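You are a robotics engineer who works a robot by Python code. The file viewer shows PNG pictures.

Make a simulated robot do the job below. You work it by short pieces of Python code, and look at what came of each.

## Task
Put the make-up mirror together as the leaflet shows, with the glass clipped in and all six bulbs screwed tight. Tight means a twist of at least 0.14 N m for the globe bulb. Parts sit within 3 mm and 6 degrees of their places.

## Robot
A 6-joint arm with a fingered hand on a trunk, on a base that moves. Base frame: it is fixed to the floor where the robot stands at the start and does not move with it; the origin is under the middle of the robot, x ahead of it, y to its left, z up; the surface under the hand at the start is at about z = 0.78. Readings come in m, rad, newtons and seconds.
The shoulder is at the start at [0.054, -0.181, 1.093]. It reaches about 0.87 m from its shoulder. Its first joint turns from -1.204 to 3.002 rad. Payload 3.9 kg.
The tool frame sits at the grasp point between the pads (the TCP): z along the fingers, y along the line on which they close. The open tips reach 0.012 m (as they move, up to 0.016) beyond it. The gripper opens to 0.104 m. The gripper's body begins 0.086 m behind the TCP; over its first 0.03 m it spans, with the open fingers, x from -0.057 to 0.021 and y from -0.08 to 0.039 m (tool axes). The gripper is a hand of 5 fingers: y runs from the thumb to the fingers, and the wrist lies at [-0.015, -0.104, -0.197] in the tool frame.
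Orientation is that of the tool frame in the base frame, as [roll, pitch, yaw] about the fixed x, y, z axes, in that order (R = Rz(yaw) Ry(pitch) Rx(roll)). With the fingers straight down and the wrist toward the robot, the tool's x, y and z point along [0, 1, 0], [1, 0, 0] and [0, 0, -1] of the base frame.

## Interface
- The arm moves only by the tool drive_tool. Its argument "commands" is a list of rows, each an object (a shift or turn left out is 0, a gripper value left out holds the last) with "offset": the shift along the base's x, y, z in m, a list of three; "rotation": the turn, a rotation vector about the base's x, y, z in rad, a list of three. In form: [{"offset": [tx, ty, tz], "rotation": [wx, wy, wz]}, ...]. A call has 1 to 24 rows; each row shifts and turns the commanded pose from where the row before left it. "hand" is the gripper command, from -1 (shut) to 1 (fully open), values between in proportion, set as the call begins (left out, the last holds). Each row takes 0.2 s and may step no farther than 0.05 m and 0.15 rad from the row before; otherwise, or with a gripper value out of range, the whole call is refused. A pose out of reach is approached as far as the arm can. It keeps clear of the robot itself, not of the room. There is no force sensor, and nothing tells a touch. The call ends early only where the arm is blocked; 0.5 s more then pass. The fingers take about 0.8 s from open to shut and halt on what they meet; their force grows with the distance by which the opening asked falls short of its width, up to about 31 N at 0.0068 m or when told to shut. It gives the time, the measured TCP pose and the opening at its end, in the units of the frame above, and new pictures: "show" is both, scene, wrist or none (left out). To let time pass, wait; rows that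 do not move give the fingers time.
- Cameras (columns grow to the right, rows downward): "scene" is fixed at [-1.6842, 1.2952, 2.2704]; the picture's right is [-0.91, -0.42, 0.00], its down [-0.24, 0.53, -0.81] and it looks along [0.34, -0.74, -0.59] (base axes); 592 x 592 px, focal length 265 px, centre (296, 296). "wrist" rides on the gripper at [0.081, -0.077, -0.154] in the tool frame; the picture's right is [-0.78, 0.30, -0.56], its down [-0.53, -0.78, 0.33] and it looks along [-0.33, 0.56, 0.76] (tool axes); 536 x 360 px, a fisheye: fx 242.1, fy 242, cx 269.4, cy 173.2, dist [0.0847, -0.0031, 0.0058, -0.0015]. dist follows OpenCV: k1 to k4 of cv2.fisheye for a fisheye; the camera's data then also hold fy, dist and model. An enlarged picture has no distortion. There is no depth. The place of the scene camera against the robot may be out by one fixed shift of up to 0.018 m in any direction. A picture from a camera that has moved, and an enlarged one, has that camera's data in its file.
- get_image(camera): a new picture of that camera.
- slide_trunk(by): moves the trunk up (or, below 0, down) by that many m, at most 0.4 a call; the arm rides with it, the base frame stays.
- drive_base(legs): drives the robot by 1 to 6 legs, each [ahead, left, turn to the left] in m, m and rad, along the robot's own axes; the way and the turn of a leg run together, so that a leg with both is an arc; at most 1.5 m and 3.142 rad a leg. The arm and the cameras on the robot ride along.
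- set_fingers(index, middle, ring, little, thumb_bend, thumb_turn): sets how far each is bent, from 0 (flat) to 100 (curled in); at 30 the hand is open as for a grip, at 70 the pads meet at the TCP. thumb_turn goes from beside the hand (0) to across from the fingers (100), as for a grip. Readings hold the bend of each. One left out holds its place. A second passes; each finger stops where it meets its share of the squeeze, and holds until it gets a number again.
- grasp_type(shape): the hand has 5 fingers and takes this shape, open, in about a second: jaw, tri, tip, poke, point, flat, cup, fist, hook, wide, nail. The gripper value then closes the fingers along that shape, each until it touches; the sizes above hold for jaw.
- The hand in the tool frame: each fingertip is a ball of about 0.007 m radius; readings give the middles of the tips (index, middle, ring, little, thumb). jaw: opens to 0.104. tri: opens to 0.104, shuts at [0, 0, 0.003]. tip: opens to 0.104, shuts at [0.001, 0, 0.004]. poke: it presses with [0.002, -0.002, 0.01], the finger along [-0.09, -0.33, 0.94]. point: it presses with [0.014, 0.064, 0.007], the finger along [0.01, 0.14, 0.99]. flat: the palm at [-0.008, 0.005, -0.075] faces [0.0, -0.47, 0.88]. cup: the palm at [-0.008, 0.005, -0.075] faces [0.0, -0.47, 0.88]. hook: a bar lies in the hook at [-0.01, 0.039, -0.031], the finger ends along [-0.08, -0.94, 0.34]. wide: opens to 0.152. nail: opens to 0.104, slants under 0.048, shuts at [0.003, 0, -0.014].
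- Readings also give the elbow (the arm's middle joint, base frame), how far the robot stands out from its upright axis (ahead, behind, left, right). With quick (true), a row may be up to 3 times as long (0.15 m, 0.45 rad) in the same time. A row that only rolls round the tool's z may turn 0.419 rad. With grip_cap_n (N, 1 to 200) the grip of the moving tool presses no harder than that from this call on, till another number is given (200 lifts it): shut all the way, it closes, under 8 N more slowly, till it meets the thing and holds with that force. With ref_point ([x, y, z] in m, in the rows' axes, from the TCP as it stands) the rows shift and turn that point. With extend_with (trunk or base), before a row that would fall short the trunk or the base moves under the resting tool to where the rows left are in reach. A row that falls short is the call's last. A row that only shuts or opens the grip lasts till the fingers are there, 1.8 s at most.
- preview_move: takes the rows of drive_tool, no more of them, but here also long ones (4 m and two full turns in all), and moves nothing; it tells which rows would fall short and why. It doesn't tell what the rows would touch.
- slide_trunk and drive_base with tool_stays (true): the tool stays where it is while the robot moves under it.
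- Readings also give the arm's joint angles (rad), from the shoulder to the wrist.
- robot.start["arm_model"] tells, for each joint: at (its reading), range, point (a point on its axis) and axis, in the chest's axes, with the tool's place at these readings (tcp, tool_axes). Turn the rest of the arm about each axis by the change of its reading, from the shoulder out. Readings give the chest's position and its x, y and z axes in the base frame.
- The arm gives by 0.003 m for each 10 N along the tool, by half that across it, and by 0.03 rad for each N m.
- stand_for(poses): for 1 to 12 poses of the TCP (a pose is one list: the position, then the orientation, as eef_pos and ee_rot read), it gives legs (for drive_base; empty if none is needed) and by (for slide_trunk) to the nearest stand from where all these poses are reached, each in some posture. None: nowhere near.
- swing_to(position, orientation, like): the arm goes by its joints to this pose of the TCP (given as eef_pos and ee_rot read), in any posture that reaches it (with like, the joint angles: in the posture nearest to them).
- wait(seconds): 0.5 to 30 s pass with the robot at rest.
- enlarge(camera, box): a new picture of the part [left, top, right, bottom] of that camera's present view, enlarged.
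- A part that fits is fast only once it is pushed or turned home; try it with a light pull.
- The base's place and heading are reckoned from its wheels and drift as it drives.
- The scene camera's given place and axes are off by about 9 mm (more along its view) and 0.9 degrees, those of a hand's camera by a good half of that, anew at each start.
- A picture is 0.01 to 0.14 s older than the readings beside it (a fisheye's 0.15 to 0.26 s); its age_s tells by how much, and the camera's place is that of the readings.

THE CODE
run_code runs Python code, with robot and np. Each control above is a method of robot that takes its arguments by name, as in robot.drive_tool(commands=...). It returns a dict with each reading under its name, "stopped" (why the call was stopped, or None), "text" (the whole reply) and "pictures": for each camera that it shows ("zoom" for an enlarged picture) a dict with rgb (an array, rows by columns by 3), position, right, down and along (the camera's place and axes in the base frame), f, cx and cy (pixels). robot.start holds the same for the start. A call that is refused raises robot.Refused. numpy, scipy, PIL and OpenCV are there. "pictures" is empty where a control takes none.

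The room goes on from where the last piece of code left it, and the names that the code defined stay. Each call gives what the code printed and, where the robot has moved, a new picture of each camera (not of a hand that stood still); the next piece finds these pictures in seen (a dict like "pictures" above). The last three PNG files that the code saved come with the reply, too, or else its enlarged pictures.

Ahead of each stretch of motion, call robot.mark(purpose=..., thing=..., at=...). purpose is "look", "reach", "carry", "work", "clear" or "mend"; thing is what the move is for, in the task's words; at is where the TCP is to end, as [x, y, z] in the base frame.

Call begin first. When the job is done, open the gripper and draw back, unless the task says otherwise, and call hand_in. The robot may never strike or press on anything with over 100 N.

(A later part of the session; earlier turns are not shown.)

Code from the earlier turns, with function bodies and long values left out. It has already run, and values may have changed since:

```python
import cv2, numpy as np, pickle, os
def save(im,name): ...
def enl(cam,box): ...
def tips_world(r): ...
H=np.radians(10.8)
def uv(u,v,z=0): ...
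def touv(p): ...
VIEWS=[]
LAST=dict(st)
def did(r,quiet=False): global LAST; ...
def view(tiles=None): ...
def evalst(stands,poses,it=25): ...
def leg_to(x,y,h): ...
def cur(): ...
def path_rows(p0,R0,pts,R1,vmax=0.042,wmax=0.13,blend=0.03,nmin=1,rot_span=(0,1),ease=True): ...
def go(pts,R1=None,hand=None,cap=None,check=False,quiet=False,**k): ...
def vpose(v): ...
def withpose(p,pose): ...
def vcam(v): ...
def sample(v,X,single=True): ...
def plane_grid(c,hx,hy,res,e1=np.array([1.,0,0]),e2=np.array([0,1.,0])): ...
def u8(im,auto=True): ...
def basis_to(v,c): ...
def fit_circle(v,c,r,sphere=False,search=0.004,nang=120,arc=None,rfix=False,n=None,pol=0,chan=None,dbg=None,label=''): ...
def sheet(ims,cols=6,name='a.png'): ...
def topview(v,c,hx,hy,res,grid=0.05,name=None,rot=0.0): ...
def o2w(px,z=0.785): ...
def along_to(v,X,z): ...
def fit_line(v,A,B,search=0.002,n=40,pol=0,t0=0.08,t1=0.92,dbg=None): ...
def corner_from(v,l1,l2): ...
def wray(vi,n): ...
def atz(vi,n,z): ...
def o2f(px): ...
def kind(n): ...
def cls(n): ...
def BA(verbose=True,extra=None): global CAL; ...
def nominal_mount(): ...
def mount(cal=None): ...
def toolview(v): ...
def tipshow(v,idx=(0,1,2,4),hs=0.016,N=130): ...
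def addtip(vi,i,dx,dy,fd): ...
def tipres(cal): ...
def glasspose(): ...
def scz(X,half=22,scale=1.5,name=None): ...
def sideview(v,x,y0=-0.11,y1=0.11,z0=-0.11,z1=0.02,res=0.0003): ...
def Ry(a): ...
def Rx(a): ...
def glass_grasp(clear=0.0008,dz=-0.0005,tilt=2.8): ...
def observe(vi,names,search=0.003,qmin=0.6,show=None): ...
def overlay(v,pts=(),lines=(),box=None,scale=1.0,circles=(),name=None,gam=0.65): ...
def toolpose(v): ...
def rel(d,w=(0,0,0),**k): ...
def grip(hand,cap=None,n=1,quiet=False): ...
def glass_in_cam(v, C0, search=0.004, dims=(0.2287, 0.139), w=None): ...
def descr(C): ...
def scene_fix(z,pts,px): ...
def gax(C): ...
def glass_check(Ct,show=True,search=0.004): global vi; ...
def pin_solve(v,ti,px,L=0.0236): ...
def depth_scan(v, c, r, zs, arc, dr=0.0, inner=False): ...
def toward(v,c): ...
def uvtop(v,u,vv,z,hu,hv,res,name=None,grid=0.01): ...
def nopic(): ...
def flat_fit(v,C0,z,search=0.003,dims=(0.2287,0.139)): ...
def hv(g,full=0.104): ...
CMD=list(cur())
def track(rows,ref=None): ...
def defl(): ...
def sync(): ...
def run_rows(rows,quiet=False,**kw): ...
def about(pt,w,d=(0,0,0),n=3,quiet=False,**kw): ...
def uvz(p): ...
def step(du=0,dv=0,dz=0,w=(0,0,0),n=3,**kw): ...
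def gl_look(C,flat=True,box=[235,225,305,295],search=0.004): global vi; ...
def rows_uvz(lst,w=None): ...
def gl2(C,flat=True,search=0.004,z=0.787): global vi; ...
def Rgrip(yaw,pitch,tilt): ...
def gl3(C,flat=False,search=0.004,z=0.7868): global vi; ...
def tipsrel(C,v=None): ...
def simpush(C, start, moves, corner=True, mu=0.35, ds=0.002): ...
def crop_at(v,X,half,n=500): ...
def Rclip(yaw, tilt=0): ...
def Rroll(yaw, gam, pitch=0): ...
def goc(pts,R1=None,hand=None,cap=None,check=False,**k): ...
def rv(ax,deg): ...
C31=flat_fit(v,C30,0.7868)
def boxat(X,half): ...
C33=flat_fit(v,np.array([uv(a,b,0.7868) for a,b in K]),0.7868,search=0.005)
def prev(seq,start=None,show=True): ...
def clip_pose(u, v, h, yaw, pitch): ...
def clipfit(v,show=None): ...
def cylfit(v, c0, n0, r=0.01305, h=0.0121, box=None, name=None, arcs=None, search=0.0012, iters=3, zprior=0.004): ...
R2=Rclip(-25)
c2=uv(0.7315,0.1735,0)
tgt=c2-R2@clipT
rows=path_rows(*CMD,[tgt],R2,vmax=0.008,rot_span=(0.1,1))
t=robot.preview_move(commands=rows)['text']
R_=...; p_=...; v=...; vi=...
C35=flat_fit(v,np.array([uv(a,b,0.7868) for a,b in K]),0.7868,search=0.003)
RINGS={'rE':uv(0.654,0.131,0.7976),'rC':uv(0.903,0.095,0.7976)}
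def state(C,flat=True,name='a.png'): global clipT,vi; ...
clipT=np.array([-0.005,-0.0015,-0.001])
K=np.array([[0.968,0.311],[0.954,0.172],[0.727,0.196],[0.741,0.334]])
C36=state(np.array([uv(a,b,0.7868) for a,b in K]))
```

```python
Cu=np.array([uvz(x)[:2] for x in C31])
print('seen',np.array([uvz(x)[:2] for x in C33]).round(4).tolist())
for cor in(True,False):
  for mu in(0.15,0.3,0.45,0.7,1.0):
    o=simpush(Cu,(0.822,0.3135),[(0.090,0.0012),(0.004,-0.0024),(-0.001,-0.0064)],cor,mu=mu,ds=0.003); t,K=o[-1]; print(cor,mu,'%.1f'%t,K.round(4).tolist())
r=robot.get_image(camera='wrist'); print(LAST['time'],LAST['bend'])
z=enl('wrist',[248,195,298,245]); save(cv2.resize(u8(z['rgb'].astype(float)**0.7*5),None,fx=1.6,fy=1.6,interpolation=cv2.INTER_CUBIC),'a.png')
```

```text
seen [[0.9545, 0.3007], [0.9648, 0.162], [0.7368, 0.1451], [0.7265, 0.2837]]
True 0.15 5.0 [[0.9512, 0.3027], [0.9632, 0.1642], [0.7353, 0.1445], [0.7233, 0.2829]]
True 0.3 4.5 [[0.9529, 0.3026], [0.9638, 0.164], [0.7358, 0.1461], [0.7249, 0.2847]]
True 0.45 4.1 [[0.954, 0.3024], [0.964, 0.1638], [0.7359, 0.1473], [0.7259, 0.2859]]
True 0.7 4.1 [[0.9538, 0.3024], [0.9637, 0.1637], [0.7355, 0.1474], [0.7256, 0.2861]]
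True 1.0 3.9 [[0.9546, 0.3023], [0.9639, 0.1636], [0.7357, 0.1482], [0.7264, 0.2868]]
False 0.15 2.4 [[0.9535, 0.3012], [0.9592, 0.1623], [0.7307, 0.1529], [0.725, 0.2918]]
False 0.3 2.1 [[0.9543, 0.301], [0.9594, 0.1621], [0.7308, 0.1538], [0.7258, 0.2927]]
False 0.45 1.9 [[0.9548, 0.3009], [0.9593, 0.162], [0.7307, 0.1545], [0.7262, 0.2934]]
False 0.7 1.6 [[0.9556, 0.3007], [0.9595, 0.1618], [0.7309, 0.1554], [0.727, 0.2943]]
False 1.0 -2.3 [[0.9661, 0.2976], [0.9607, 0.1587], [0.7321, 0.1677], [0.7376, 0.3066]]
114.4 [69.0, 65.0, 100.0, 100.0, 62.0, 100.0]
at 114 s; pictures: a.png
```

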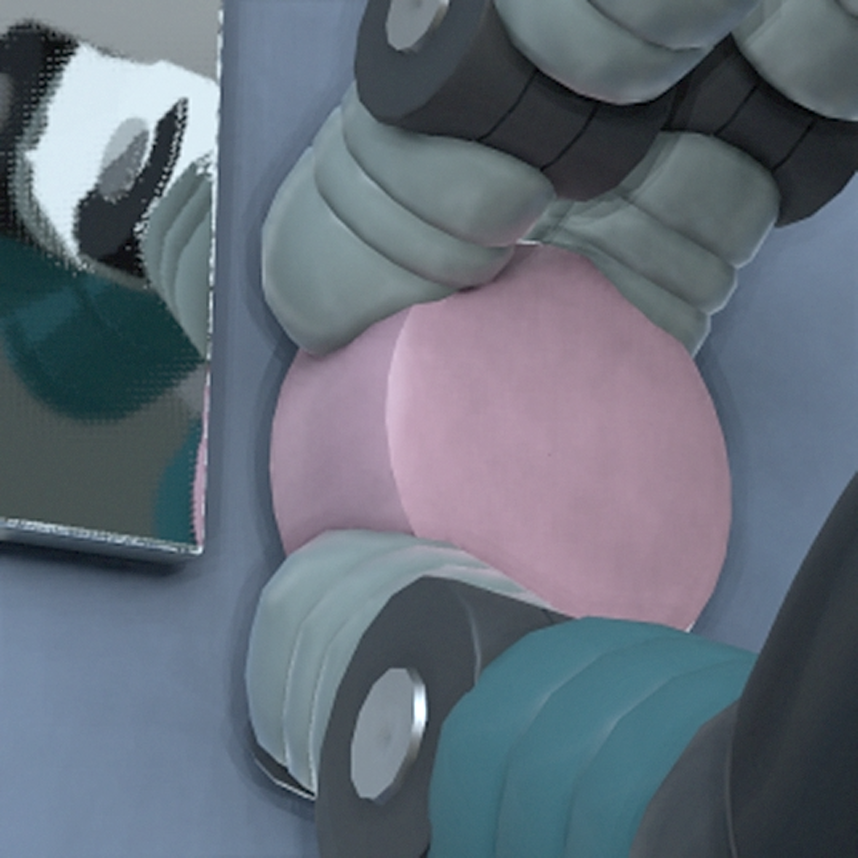

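```python
c_,a_,b_=gax(C36); NR=C36[2].copy()
cl=NR-a_*0.0158+b_*0.024; R3=Rclip(85); clipT=np.array([-0.0053,-0.0002,-0.003])
tgt=cl-R3@clipT; tgt[2]=0.7948
CMD[0],CMD[1]=toolpose(VIEWS[-1]); p0=CMD[0].copy()
rows=path_rows(*CMD,[p0+uv(-0.003,-0.002,0.016),tgt+uv(-0.004,0,0.018),tgt],R3,rot_span=(0.15,0.85),wmax=0.145,blend=0.012); t=robot.preview_move(commands=rows[:24])['text']; print(len(rows),t)
if t.startswith('every') and len(rows)<=24:
    robot.mark(purpose='mend',thing='clip (set it beside the glass as a prop)',at=[float(x) for x in tgt])
    run_rows(rows); defl(); print(LAST['fingertips'])
    v=view([[200,120,340,300],[238,185,308,255]]); vi=len(VIEWS)-1
    p_,R_=toolpose(v); print('tool',uvz(p_)); c,n,q=cylfit(v,p_+R_@clipT,-R_[:,2],name='a.png',search=0.002)
    print('top in tool',((c-p_)@R_*1000).round(1),'axis in tool',(n@R_).round(3),q,'world',uvz(c),(c-NR)@a_,(c-NR)@b_)
```

```text
21 every row is in reach
fingertips at the last pose, as now bent (base frame): [[0.645, 0.361, 0.792], [0.662, 0.367, 0.792], [0.68, 0.35, 0.861], [0.691, 0.35, 0.866], [0.657, 0.337, 0.793]]
t 119.1 stop None pos [0.6551, 0.3531, 0.7961] rot [3.135, 0.004, -3.044] gap 0.013 q [0.049, 0.572, 0.0, 1.812, 0.894, -1.216, -0.517] base [0.1529, 0.135, 1.041] elbow [0.4896, -0.0016, 0.9713]
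  defl uvz mm [0.8 3.1 1.3] rot [ 0.0062 -0.0046 -0.0036]
[[0.0085, 0.0093, 0.0036], [-0.0087, 0.0119, 0.0028], [-0.0242, -0.0038, -0.066], [-0.0364, -0.0047, -0.0708], [0.0009, -0.017, 0.0022]]
tool [0.7109 0.2239 0.7967]
top in tool [-6.  -1.6 -2.4] axis in tool [ 0.133  0.176 -0.975] 0.47058823529411764 world [0.7168 0.2218 0.7991] -0.013267706182922973 0.02568927075847462
at 119 s; pictures: scene, wrist, a.png
```

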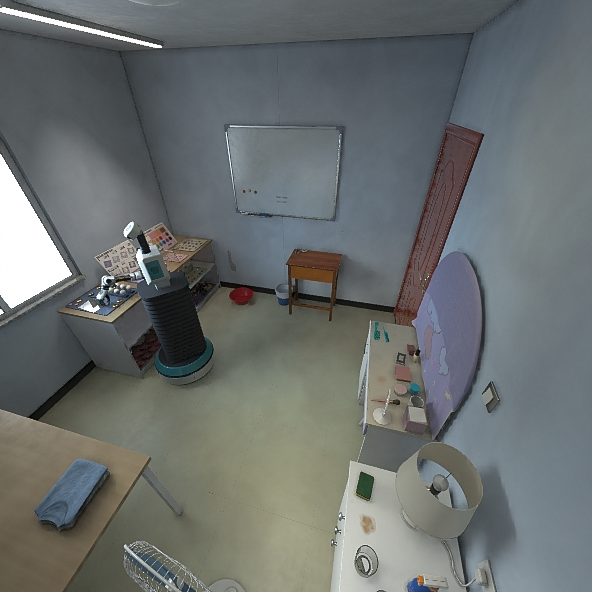

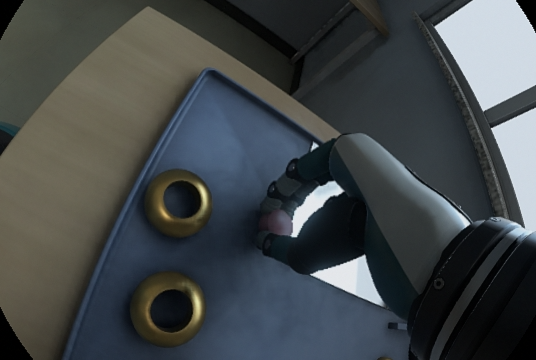

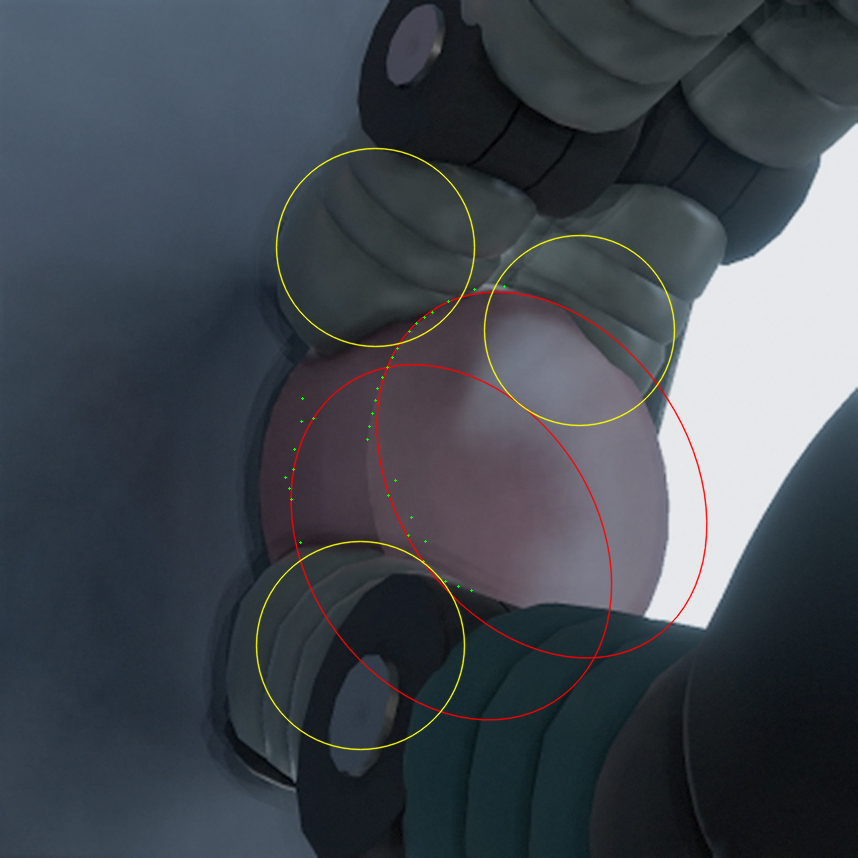

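```python
robot.mark(purpose='clear',thing='clip',at=[float(x) for x in cur()[0]+uv(0.01,-0.02,0.035)])
grip(hv(0.04),cap=200)
sync()
step(0.012,-0.02,0.04,n=4)
did(robot.grasp_type(shape='poke')); print(LAST['fingertips'],LAST['bend'])
v=view([[170,130,330,290],[240,180,320,260]]); vi=len(VIEWS)-1
f=fit_circle(v,uv(0.714,0.222,0.7948),0.01305,search=0.005); print(f and (uvz(f['c']),f['q'],(f['c']-NR)@a_,(f['c']-NR)@b_))
sheet([u8(t['rgb'].astype(float)**0.6*10) for t in v['tiles']],cols=2)
```

```text
t 120.6 stop None pos [0.6546, 0.3522, 0.7965] rot [3.137, 0.002, -3.044] gap 0.0408 q [0.047, 0.574, 0.0, 1.812, 0.895, -1.215, -0.515] base [0.1529, 0.135, 1.041] elbow [0.4899, -0.0026, 0.974]
  tips [[0.0093, 0.0248, 0.0032], [-0.009, 0.0247, 0.0021], [-0.0255, -0.0077, -0.0562], [-0.0357, -0.0072, -0.0612], [0.0004, -0.027, 0.0013]] [57.0, 57.0, 95.0, 97.0, 54.0, 100.0]
t 121.8 stop None pos [0.6706, 0.3357, 0.8354] rot [3.135, 0.002, -3.046] gap 0.04 q [0.012, 0.745, 0.0, 1.894, 1.021, -1.189, -0.426] base [0.1529, 0.135, 1.041] elbow [0.5245, -0.036, 1.0048]
  defl uvz mm [ 0.6  0.8 -1.1] rot [ 0.002  -0.0002 -0.002 ]
t 123.4 stop None pos [0.6707, 0.3356, 0.8352] rot [3.135, 0.002, -3.046] gap 0.0 q [0.012, 0.745, 0.0, 1.894, 1.021, -1.189, -0.426] base [0.1529, 0.135, 1.041] elbow [0.5245, -0.036, 1.0048]
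[[0.0021, 0.0038, 0.0041], [-0.0085, -0.0033, -0.0419], [-0.025, -0.0074, -0.0525], [-0.0382, -0.0094, -0.0558], [0.0108, 0.0011, -0.0361]] [70.0, 90.0, 93.0, 92.0, 100.0, 93.0]
(array([0.7159, 0.2246, 0.7948]), np.float64(0.7666666666666667), np.float64(-0.014361552177991498), np.float64(0.02840705097087763))
at 123 s; pictures: scene, wrist, a.png
```

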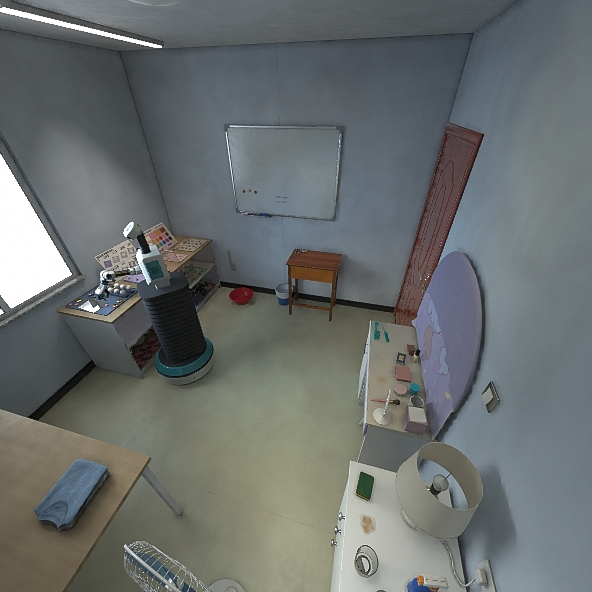

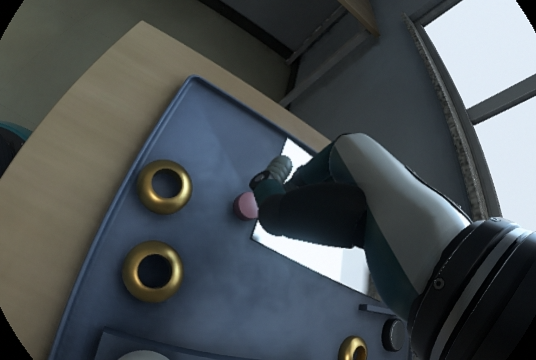

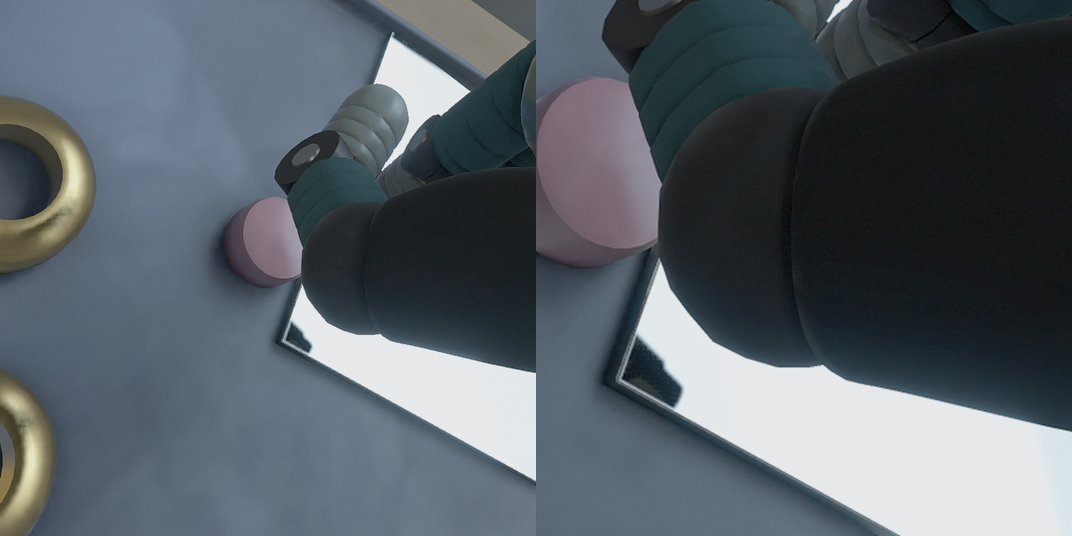

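```python
for i in range(40,len(VIEWS)): r=VIEWS[i]['r']; print(i,r['time'],r['shape'],r['fingertips'][0],len(VIEWS[i]['tiles']))
def toolplane(v,x,yc,zc,hy,hz,res=0.00015,gam=0.6):
    p_,R_=toolpose(v); c=p_+R_@np.array([x,yc,zc])
    im=u8(np.maximum(0,sample(v,plane_grid(c,hz,hy,res,-R_[:,2],R_[:,1])))**gam*(255**(1-gam))*1.3)
    t=np.array(v['r']['fingertips'][0])
    for y in np.arange(-0.1,0.1,0.01):
        cc=int((yc+hy-y)/res); cv2.line(im,(cc,0),(cc,6),(255,255,0),1); cv2.putText(im,'%d'%round(y*1000),(cc-6,16),0,0.33,(255,255,0),1)
    for z in np.arange(-0.1,0.1,0.01):
        rr=int((z-zc+hz)/res); cv2.line(im,(0,rr),(6,rr),(255,255,0),1); cv2.putText(im,'%d'%round(z*1000),(8,rr+3),0,0.33,(255,255,0),1)
    cv2.drawMarker(im,(int((yc+hy-t[1])/res),int((t[2]-zc+hz)/res)),(255,0,0),cv2.MARKER_CROSS,11)
    return im
ids=[0,7]+[i for i in range(40,len(VIEWS)) if VIEWS[i]['r']['time'] in(85.6,104.8,106.8,112.2)][:4]
ims=[]
for i in ids:
    t=VIEWS[i]['r']['fingertips'][0]; ims.append(toolplane(VIEWS[i],t[0]+0.0075,t[1]+0.005,t[2]-0.02,0.033,0.036))
print(ids); sheet(ims,cols=3)
```

```text
40 83.5 wide [0.0003, 0.0777, -0.0103] 0
41 84.6 wide [0.0099, 0.0725, -0.0063] 4
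42 85.6 wide [0.0066, 0.071, -0.0049] 3
43 87.6 wide [0.0061, 0.0742, -0.0068] 0
44 87.6 wide [0.0061, 0.0742, -0.0068] 6
45 88.2 wide [0.0061, 0.0742, -0.0068] 6
46 96.8 tri [0.0087, 0.0572, 0.0019] 9
47 103.5 tri [0.0079, 0.0279, 0.0045] 1
48 104.8 tri [0.0082, 0.0293, 0.0042] 1
49 106.3 tri [0.0091, 0.0216, 0.0035] 1
50 106.8 tri [0.0089, 0.0136, 0.0051] 3
51 109.6 tri [0.0092, 0.0123, 0.0047] 4
52 110.5 tri [0.0078, 0.0116, 0.0044] 1
53 112.2 tri [0.0086, 0.012, 0.0035] 5
54 113.5 tri [0.0074, 0.007, 0.0019] 7
55 114.4 tri [0.0087, 0.0096, 0.0028] 7
56 119.1 tri [0.0085, 0.0093, 0.0036] 2
57 123.4 poke [0.0021, 0.0038, 0.0041] 2
[0, 7, 42, 48, 50, 53]
at 123 s; pictures: a.png
```

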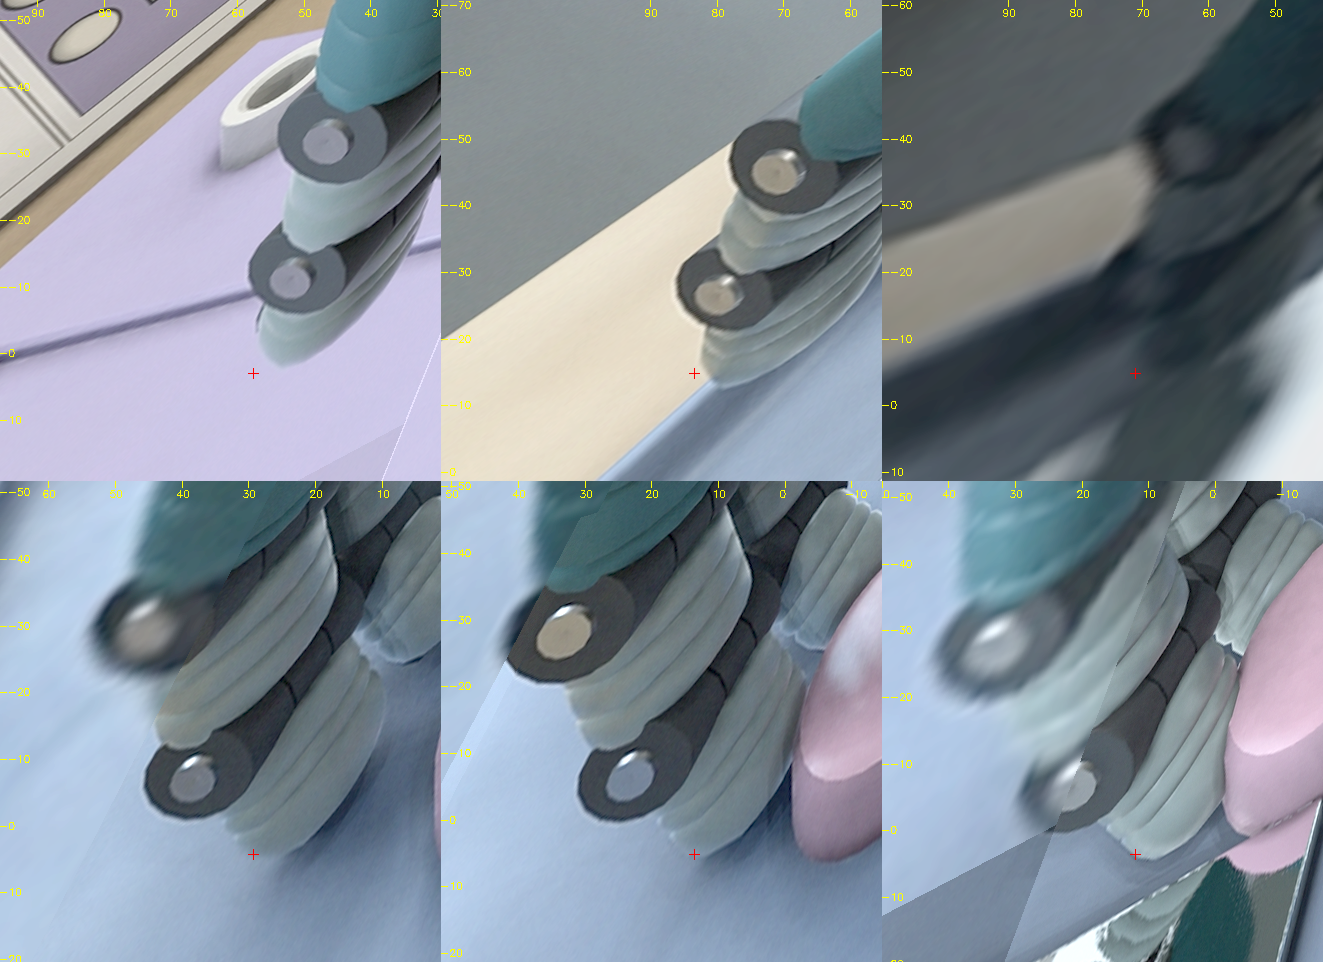

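```python
did(robot.grasp_type(shape='point')); print(LAST['fingertips'],LAST['bend'])
gy=np.degrees(np.arctan2(a_[1],a_[0])-H); print(gy)
R4=Rroll(gy,-5,18); tI=np.array(LAST['fingertips'][0])
X=NR+a_*0.008-b_*0.0135; X[2]=0.7927
tgt=X-R4@tI; sync(); p0=CMD[0].copy()
rows=path_rows(*CMD,[tgt+[0,0,0.03],tgt],R4,rot_span=(0,0.8),vmax=0.025,blend=0.02); t=robot.preview_move(commands=rows[:24])['text']; print(len(rows),t,uvz(tgt))
for k,tt in enumerate(LAST['fingertips']): print(k,uvz(tgt+R4@np.array(tt)).round(3))
print('wrist',uvz(tgt+R4@np.array([-0.015,-0.104,-0.197])),'cam',uvz(tgt+R4@np.array([0.088,-0.08,-0.156])),'thumb base',uvz(tgt+R4@np.array([0.01,-0.052,-0.07])))
```

```text
t 125.0 stop None pos [0.6707, 0.3356, 0.8352] rot [3.135, 0.002, -3.046] gap 0.0 q [0.012, 0.744, 0.0, 1.894, 1.021, -1.189, -0.426] base [0.1529, 0.135, 1.041] elbow [0.5245, -0.036, 1.0048]
[[0.0133, 0.0593, 0.0013], [-0.0104, -0.0086, -0.0525], [-0.025, -0.0098, -0.0592], [-0.0378, -0.0107, -0.0609], [0.0187, 0.0332, -0.0253]] [28.0, 97.0, 98.0, 96.0, 97.0, 58.0]
-5.250542076099151
6 every row is in reach
fingertips at the last pose, as now bent (base frame): [[0.687, 0.315, 0.792], [0.698, 0.253, 0.857], [0.71, 0.254, 0.869], [0.722, 0.255, 0.873], [0.675, 0.289, 0.819]] [0.7412 0.1213 0.8032]
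0 [0.734 0.181 0.793]
1 [0.735 0.118 0.857]
2 [0.746 0.117 0.868]
3 [0.758 0.115 0.873]
4 [0.719 0.158 0.819]
wrist [0.6868 0.0391 1.0035] cam [0.6035 0.0645 0.9309] thumb base [0.706  0.0781 0.871 ]
at 125 s; pictures: scene, wrist
```

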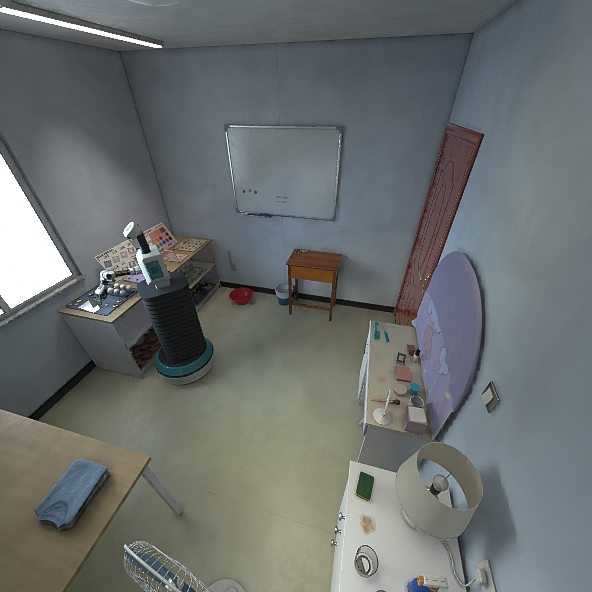

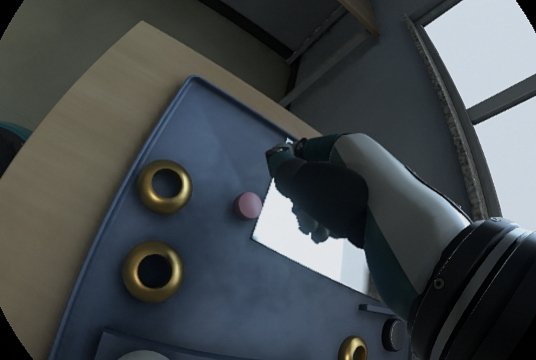

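```python
v=view([[255,120,315,180],[245,110,345,210]]); vi=len(VIEWS)-1
z=scz(tips_world(LAST)[0]+[0,0,0.02],half=7)
sheet([u8(v['tiles'][0]['rgb'].astype(float)**0.55*14),u8(v['tiles'][1]['rgb'].astype(float)**0.55*14),u8(z['rgb'].astype(float)**0.8*3),cv2.resize(toolplane(v,0.021,0.055,-0.018,0.035,0.035),(536,536))],cols=2)
```

```text
at 125 s; pictures: a.png
```

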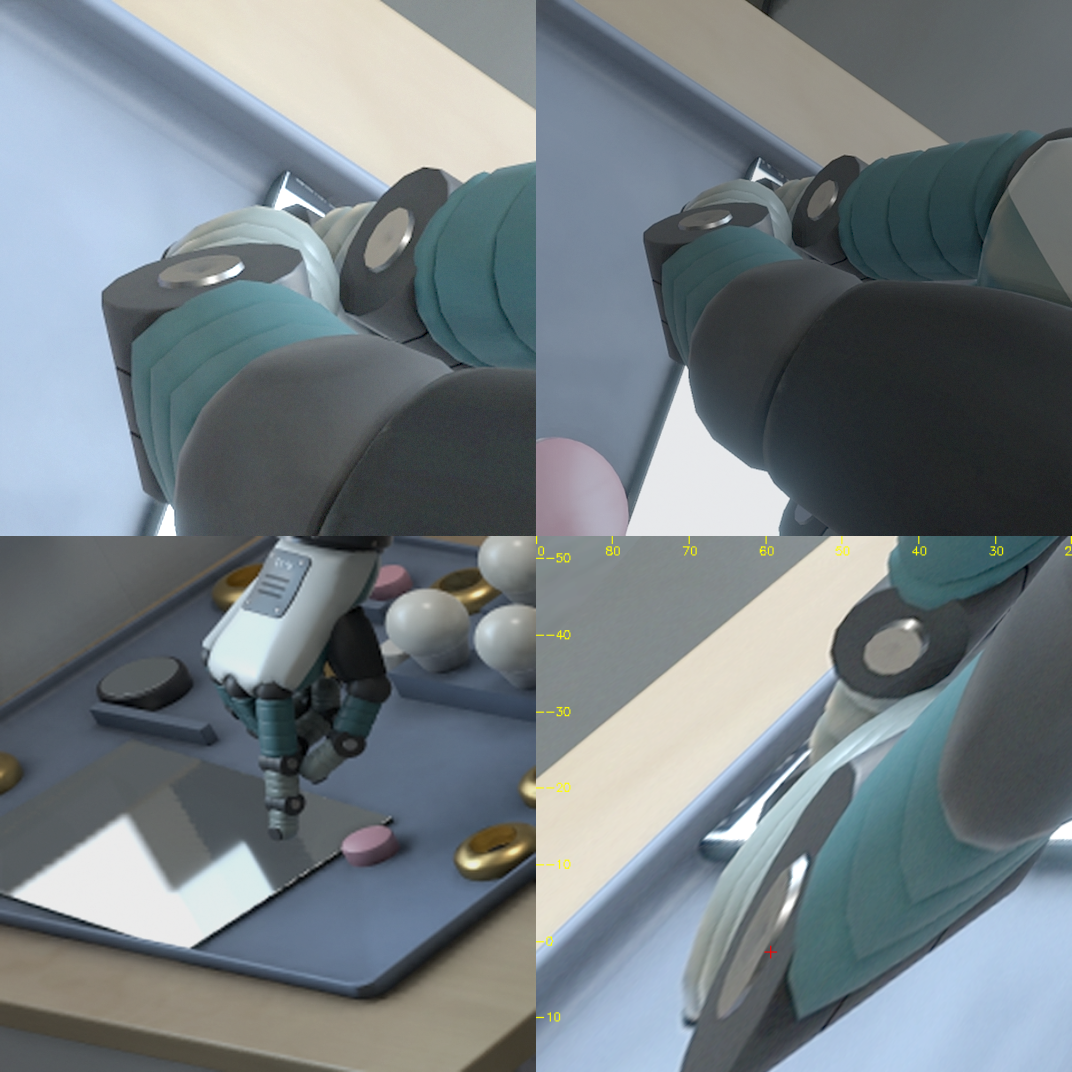

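```python
did(robot.set_fingers(thumb_bend=66,thumb_turn=100)); print(LAST['fingertips'],LAST['bend'])
v=view([[260,125,320,185],[235,110,365,260]]); vi=len(VIEWS)-1
t=LAST['fingertips'][0]
sheet([u8(v['tiles'][0]['rgb'].astype(float)**0.55*12),u8(v['tiles'][1]['rgb'].astype(float)**0.55*12) if v['tiles'][1]['rgb'].shape[0]==536 else cv2.resize(v['tiles'][1]['rgb'],(536,536)),cv2.resize(toolplane(v,0.020,0.055,-0.018,0.035,0.035),(536,536))],cols=2)
```

```text
t 126.3 stop None pos [0.6707, 0.3357, 0.8351] rot [3.135, 0.002, -3.046] gap 0.055 q [0.012, 0.744, 0.0, 1.892, 1.021, -1.19, -0.426] base [0.1529, 0.135, 1.041] elbow [0.5245, -0.036, 1.0048]
[[0.0129, 0.0585, 0.0029], [-0.0099, -0.0065, -0.0572], [-0.025, -0.0105, -0.0627], [-0.0376, -0.0104, -0.0664], [0.001, -0.0094, 0.0008]] [29.0, 100.0, 100.0, 100.0, 66.0, 100.0]
at 126 s; pictures: scene, wrist, a.png
```

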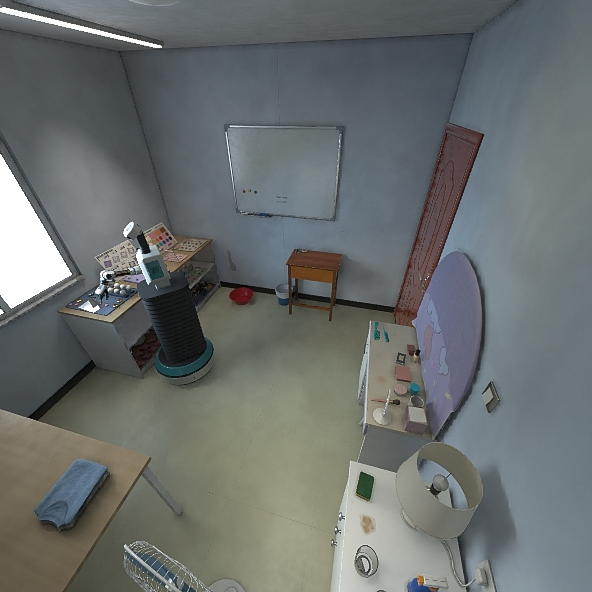

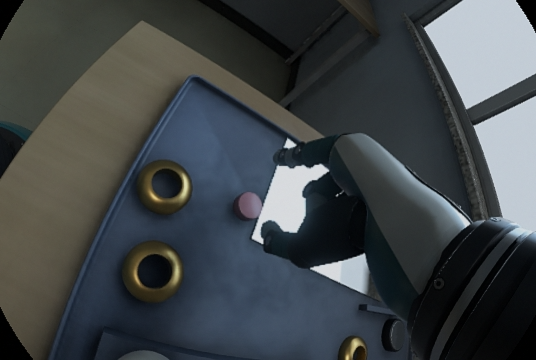

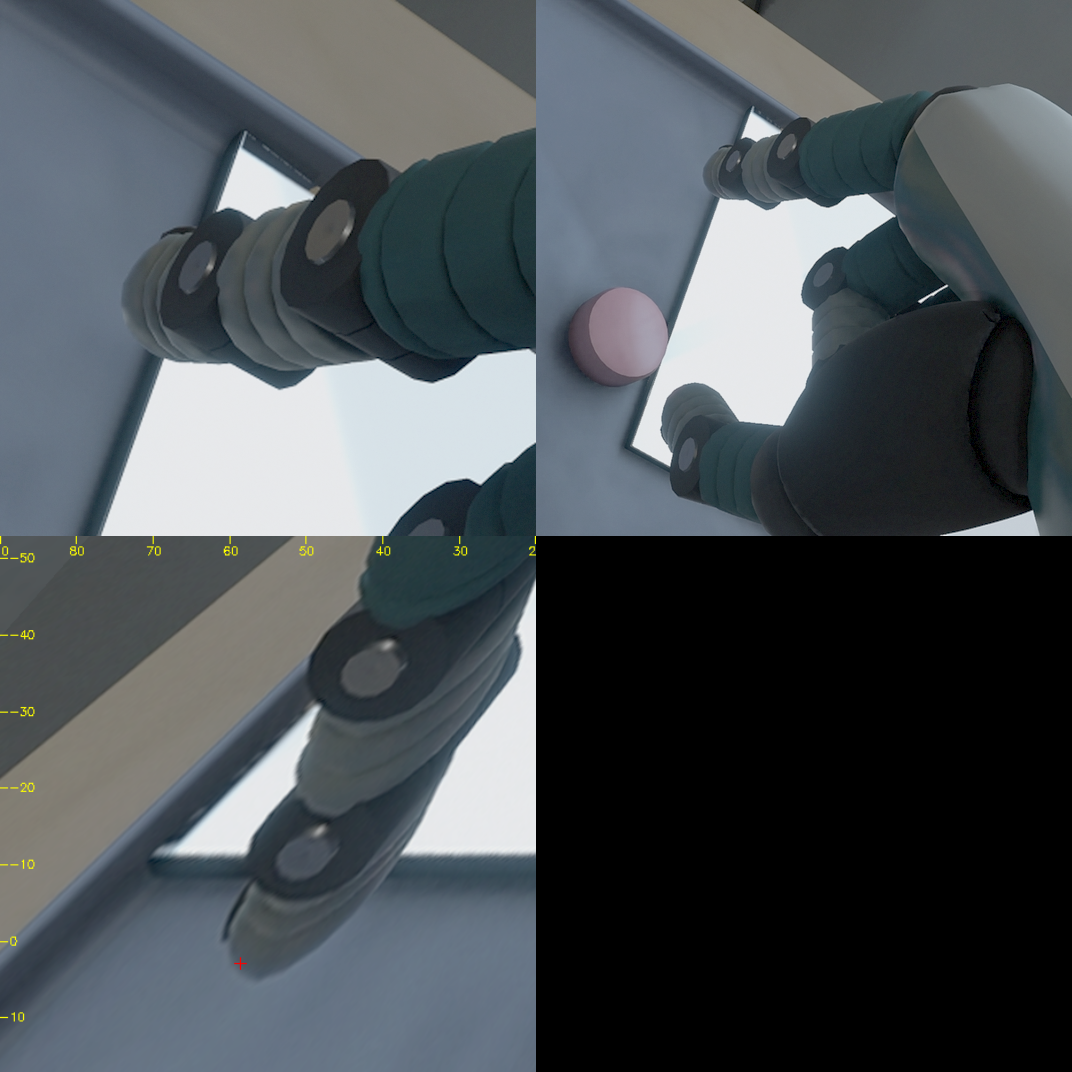

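```python
R4=Rroll(gy,-19,15); tI=np.array([0.013,0.059,0.002])
X=NR+a_*0.008-b_*0.014; X[2]=0.7925
tgt=X-R4@tI; sync(); p0=CMD[0].copy()
rows=path_rows(*CMD,[tgt+[0,0,0.025],tgt],R4,rot_span=(0,0.8),vmax=0.025,blend=0.02); t=robot.preview_move(commands=rows[:24])['text']; print(len(rows),t,uvz(tgt))
for k,tt in enumerate(LAST['fingertips']): print(k,uvz(tgt+R4@np.array(tt)).round(3))
if t.startswith('every'):
    robot.mark(purpose='mend',thing='glass (lift its edge with the index nail)',at=[float(x) for x in tgt])
    run_rows(rows); defl(); print(LAST['fingertips'],uvz(tips_world(LAST)[0]))
    v=view([[255,130,305,180],[200,90,360,250]]); vi=len(VIEWS)-1
    p_,R_=toolpose(v); print(uvz(p_+R_@tI))
    sheet([u8(t['rgb'].astype(float)**0.6*8) for t in v['tiles']],cols=2)
```

```text
6 every row is in reach
fingertips at the last pose, as now bent (base frame): [[0.687, 0.313, 0.791], [0.698, 0.273, 0.874], [0.711, 0.274, 0.884], [0.721, 0.278, 0.89], [0.704, 0.251, 0.819]] [0.7414 0.1254 0.8167]
0 [0.735 0.18  0.792]
1 [0.737 0.138 0.873]
2 [0.75  0.136 0.884]
3 [0.762 0.138 0.89 ]
4 [0.74  0.116 0.819]
t 128.0 stop None pos [0.7046, 0.2622, 0.8172] rot [-2.798, 0.247, -2.956] gap 0.0587 q [-0.049, 0.695, 0.0, 1.941, 0.632, -1.398, -0.513] base [0.1529, 0.135, 1.041] elbow [0.5039, -0.0431, 0.9934]
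  defl uvz mm [-0.1  0.2  0.5] rot [-0.0011  0.0002  0.0014]
[[0.0129, 0.0585, 0.0029], [-0.0099, -0.0065, -0.0572], [-0.025, -0.0105, -0.0627], [-0.0376, -0.0104, -0.0664], [0.0001, -0.0135, 0.0028]] [0.7344 0.1797 0.7923]
[0.7348 0.1782 0.7926]
at 128 s; pictures: scene, wrist, a.png
```

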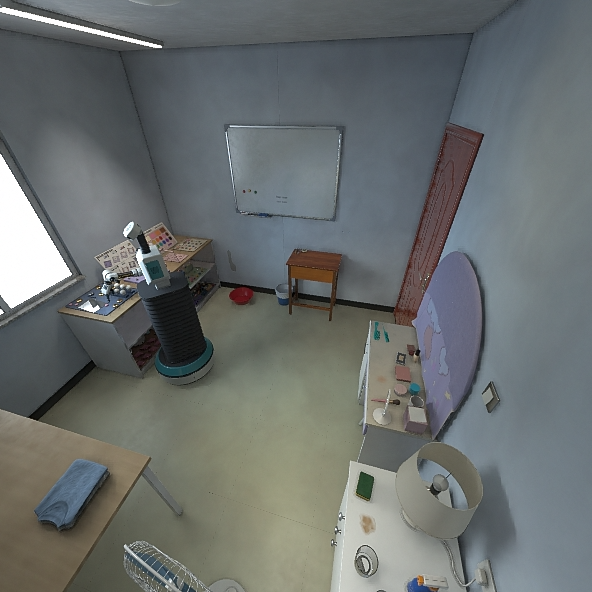

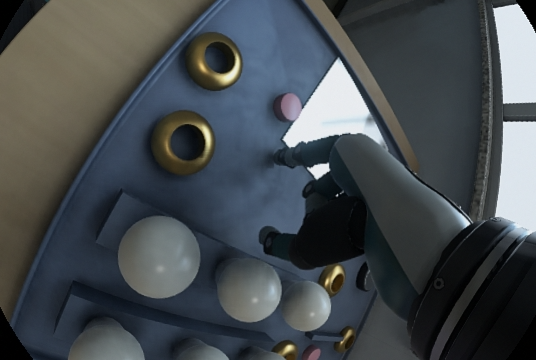

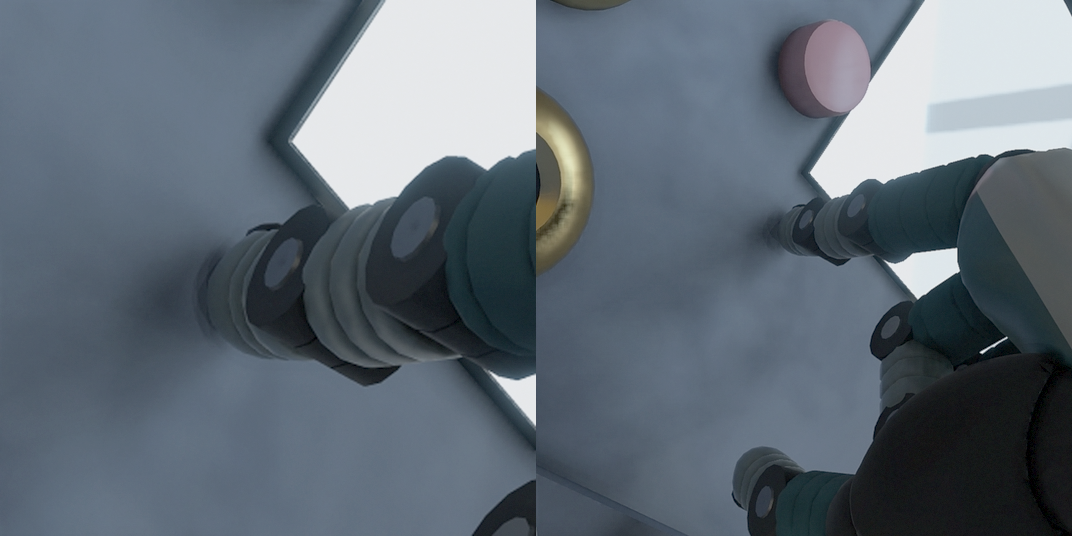

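```python
RINGS={'rE':uv(0.653,0.137,0.7976),'rF':uv(0.634,0.205,0.7976)}; CL=uv(0.7159,0.2246,0.7948)
def nstate(NRg,name='a.png',wide=[200,90,360,250]):
    global vi
    v=view([[258,133,298,173],wide,[150,20,260,180],[280,50,400,170]]); vi=len(VIEWS)-1
    p_,R_=toolpose(v); T=p_+R_@np.array(LAST['fingertips'][0]); print('tool',uvz(p_).round(4),'index',uvz(T).round(4),LAST['fingertips'][0])
    for k in RINGS:
        f=fit_circle(v,RINGS[k],0.01285,search=0.005)
        if f: print(k,uvz(f['c']).round(4),round(f['q'],2),end=' | '); RINGS[k]=f['c'] if f['q']>0.5 else RINGS[k]
    l1=fit_line(v,NRg+b_*0.05,NRg+b_*0.13,search=0.005,pol=0); l2=fit_line(v,NRg+a_*0.035,NRg+a_*0.06,search=0.005)
    P,Rc=vpose(v)
    if l1 and l2:
        d=Rc@np.cross(l1['n'],l2['n']); d*=np.sign(-d[2]); X=P+d*(NRg[2]-P[2])/d[2]; print('NR',uvz(X).round(4),l1['q'],l2['q'],'index rel',((T-X)@a_*1000).round(1),((T-X)@b_*1000).round(1))
    sheet([u8(t['rgb'].astype(float)**0.6*8) for t in v['tiles'][:2]],cols=2,name=name)
    return v
v=nstate(NR)
step(0.0005,0.005,-0.0032,n=2)
v=nstate(NR)
```

```text
tool [0.7418 0.1234 0.817 ] index [0.735  0.1774 0.7919] [0.0129, 0.0585, 0.0029]
rE [0.6549 0.1372 0.7976] 1.0 | rF [0.6367 0.2052 0.7976] 1.0 | NR [0.73   0.195  0.7874] 1.0 0.825 index rel 6.6 -17.1
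t 128.9 stop None pos [0.7035, 0.2668, 0.8145] rot [-2.8, 0.246, -2.957] gap 0.0575 q [-0.03, 0.667, 0.0, 1.927, 0.616, -1.408, -0.529] base [0.1529, 0.1349, 1.041] elbow [0.4987, -0.0294, 0.9875]
  defl uvz mm [-0.8 -0.1  1. ] rot [0.0008 0.0012 0.0009]
tool [0.7401 0.128  0.8145] index [0.7332 0.1821 0.7896] [0.0131, 0.0585, 0.0028]
rE [0.653  0.1364 0.7976] 0.95 | rF [0.6349 0.2043 0.7976] 1.0 | NR [0.7279 0.1941 0.7874] 1.0 1.0 index rel 6.3 -11.5
at 129 s; pictures: scene, wrist, a.png
```

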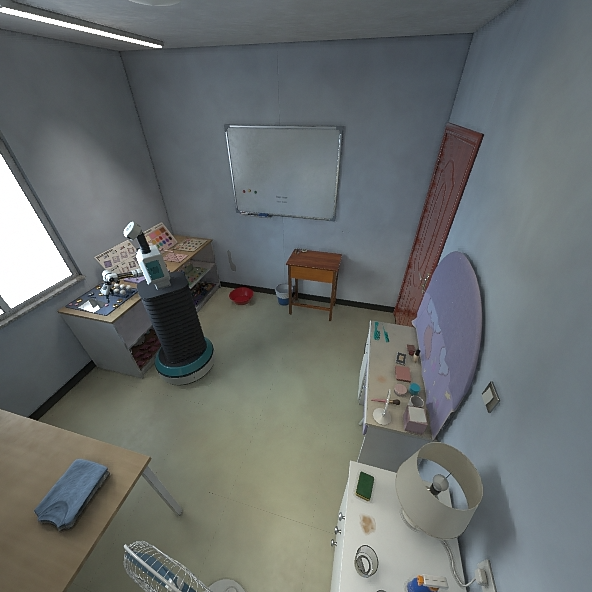

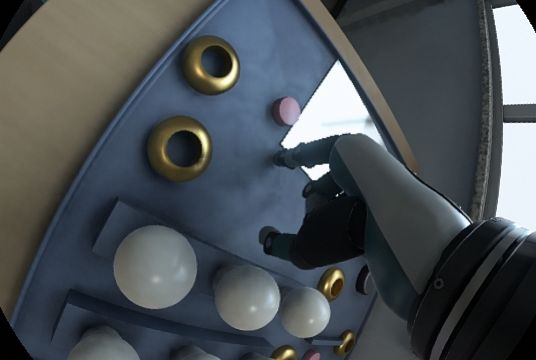

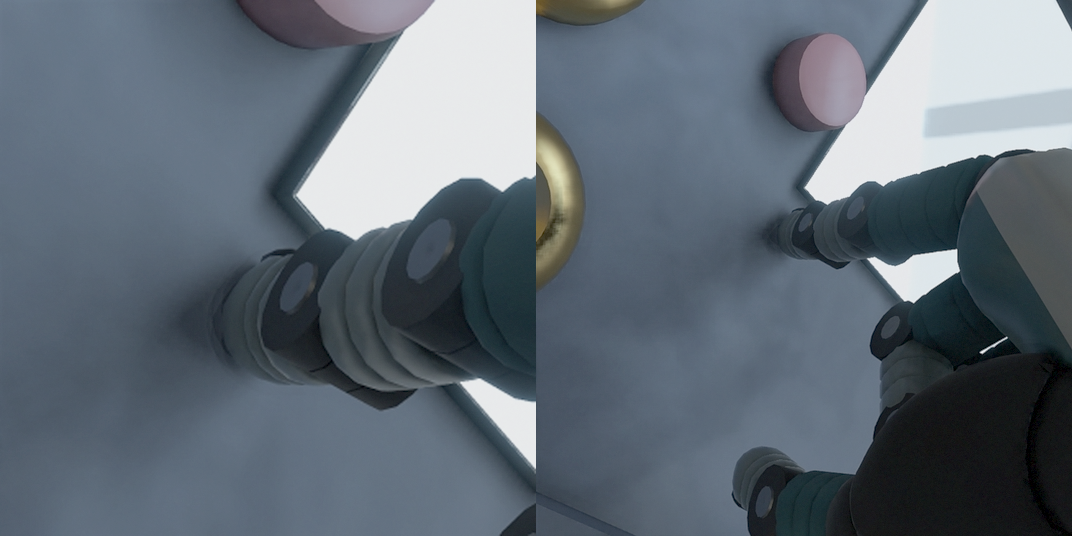

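```python
t0=v['tiles'][0]['rgb'].astype(np.float32).mean(2)
step(*(np.r_[touv(b_),0]*0.010+[0.0005,0,0]),n=3)
v=nstate(NR+b_*0.002)
def shift(t0,t1,box):
    x0,y0,x1,y1=box; a=cv2.GaussianBlur(t0,(0,0),1.5)[y0:y1,x0:x1]; b=cv2.GaussianBlur(t1,(0,0),1.5)
    m=cv2.matchTemplate(b,a,cv2.TM_CCOEFF_NORMED); _,mx,_,l=cv2.minMaxLoc(m); return l[0]-x0,l[1]-y0,round(mx,2)
t1=v['tiles'][0]['rgb'].astype(np.float32).mean(2); print(shift(t0,t1,(272,255,325,320)),shift(t0,t1,(400,210,465,295)))
```

```text
t 130.0 stop None pos [0.702, 0.2749, 0.8151] rot [-2.8, 0.248, -2.957] gap 0.0542 q [0.009, 0.623, 0.0, 1.908, 0.586, -1.436, -0.555] base [0.1529, 0.1349, 1.041] elbow [0.4966, -0.0186, 0.9777]
  defl uvz mm [-2.2 -1.8  1.6] rot [ 0.0008 -0.0008  0.0009]
tool [0.742  0.1396 0.8155] index [0.7348 0.1903 0.791 ] [0.0131, 0.0551, 0.0037]
rE [0.654  0.1389 0.7976] 0.92 | rF [0.6357 0.2071 0.7976] 1.0 | NR [0.7292 0.1972 0.7874] 1.0 0.85 index rel 6.2 -6.4
(-11, 18, 0.96) (-9, 14, 1.0)
at 130 s; pictures: scene, wrist, a.png
```

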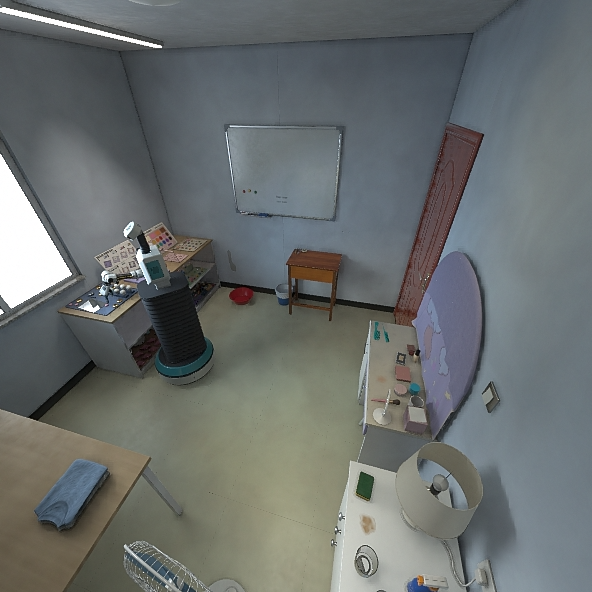

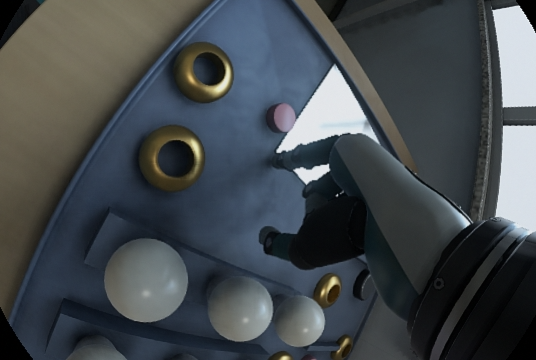

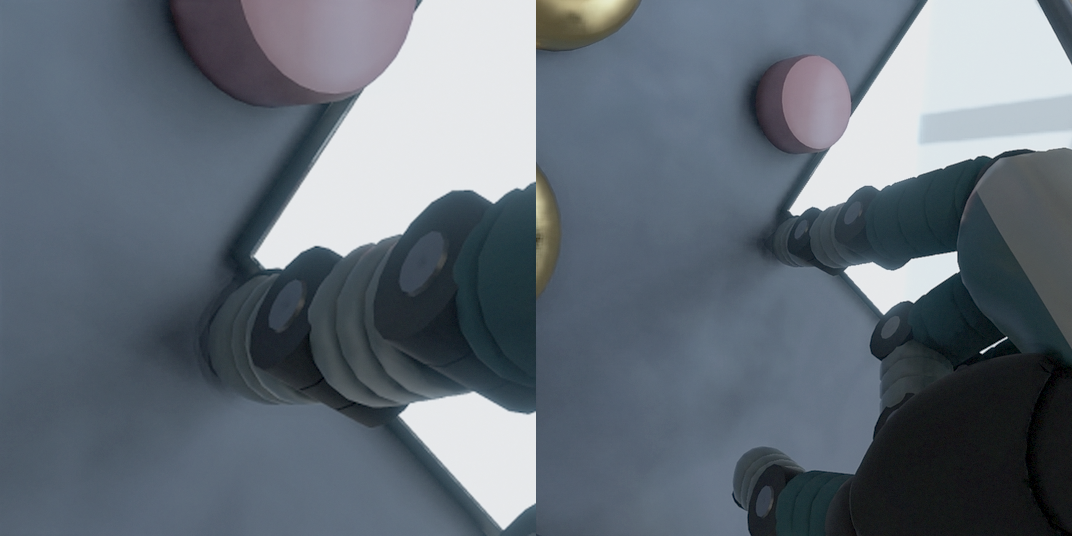

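```python
def rows_ab(lst): return [dict(offset=[float(x) for x in (a_*a+b_*b+np.array([0,0,z]))/1000],rotation=[0,0,0]) for a,b,z in lst]
run_rows(rows_ab([(0,1.2,0.8),(0,1.2,1.6),(0,1.0,2.6),(0,0.8,3.0)])); defl()
v=nstate(NR+b_*0.005)
t1=v['tiles'][0]['rgb'].astype(np.float32).mean(2); print(shift(t0,t1,(272,255,325,320)),shift(t0,t1,(400,210,465,295)))
```

```text
t 131.3 stop None pos [0.7028, 0.2805, 0.8216] rot [-2.798, 0.243, -2.958] gap 0.0581 q [0.028, 0.616, 0.0, 1.913, 0.585, -1.464, -0.553] base [0.1529, 0.135, 1.041] elbow [0.4988, -0.013, 0.9791]
  defl uvz mm [-0.8 -0.7  0.1] rot [-0.0011  0.0042 -0.0006]
tool [0.7434 0.1436 0.8216] index [0.7373 0.1989 0.7965] [0.012, 0.0598, 0.0027]
rE [0.6552 0.1395 0.7976] 0.89 | rF [0.637  0.2076 0.7976] 1.0 | NR [0.7307 0.1979 0.7874] 1.0 1.0 index rel 6.5 1.7
(1, -3, 0.9) (0, -2, 1.0)
at 131 s; pictures: scene, wrist, a.png
```

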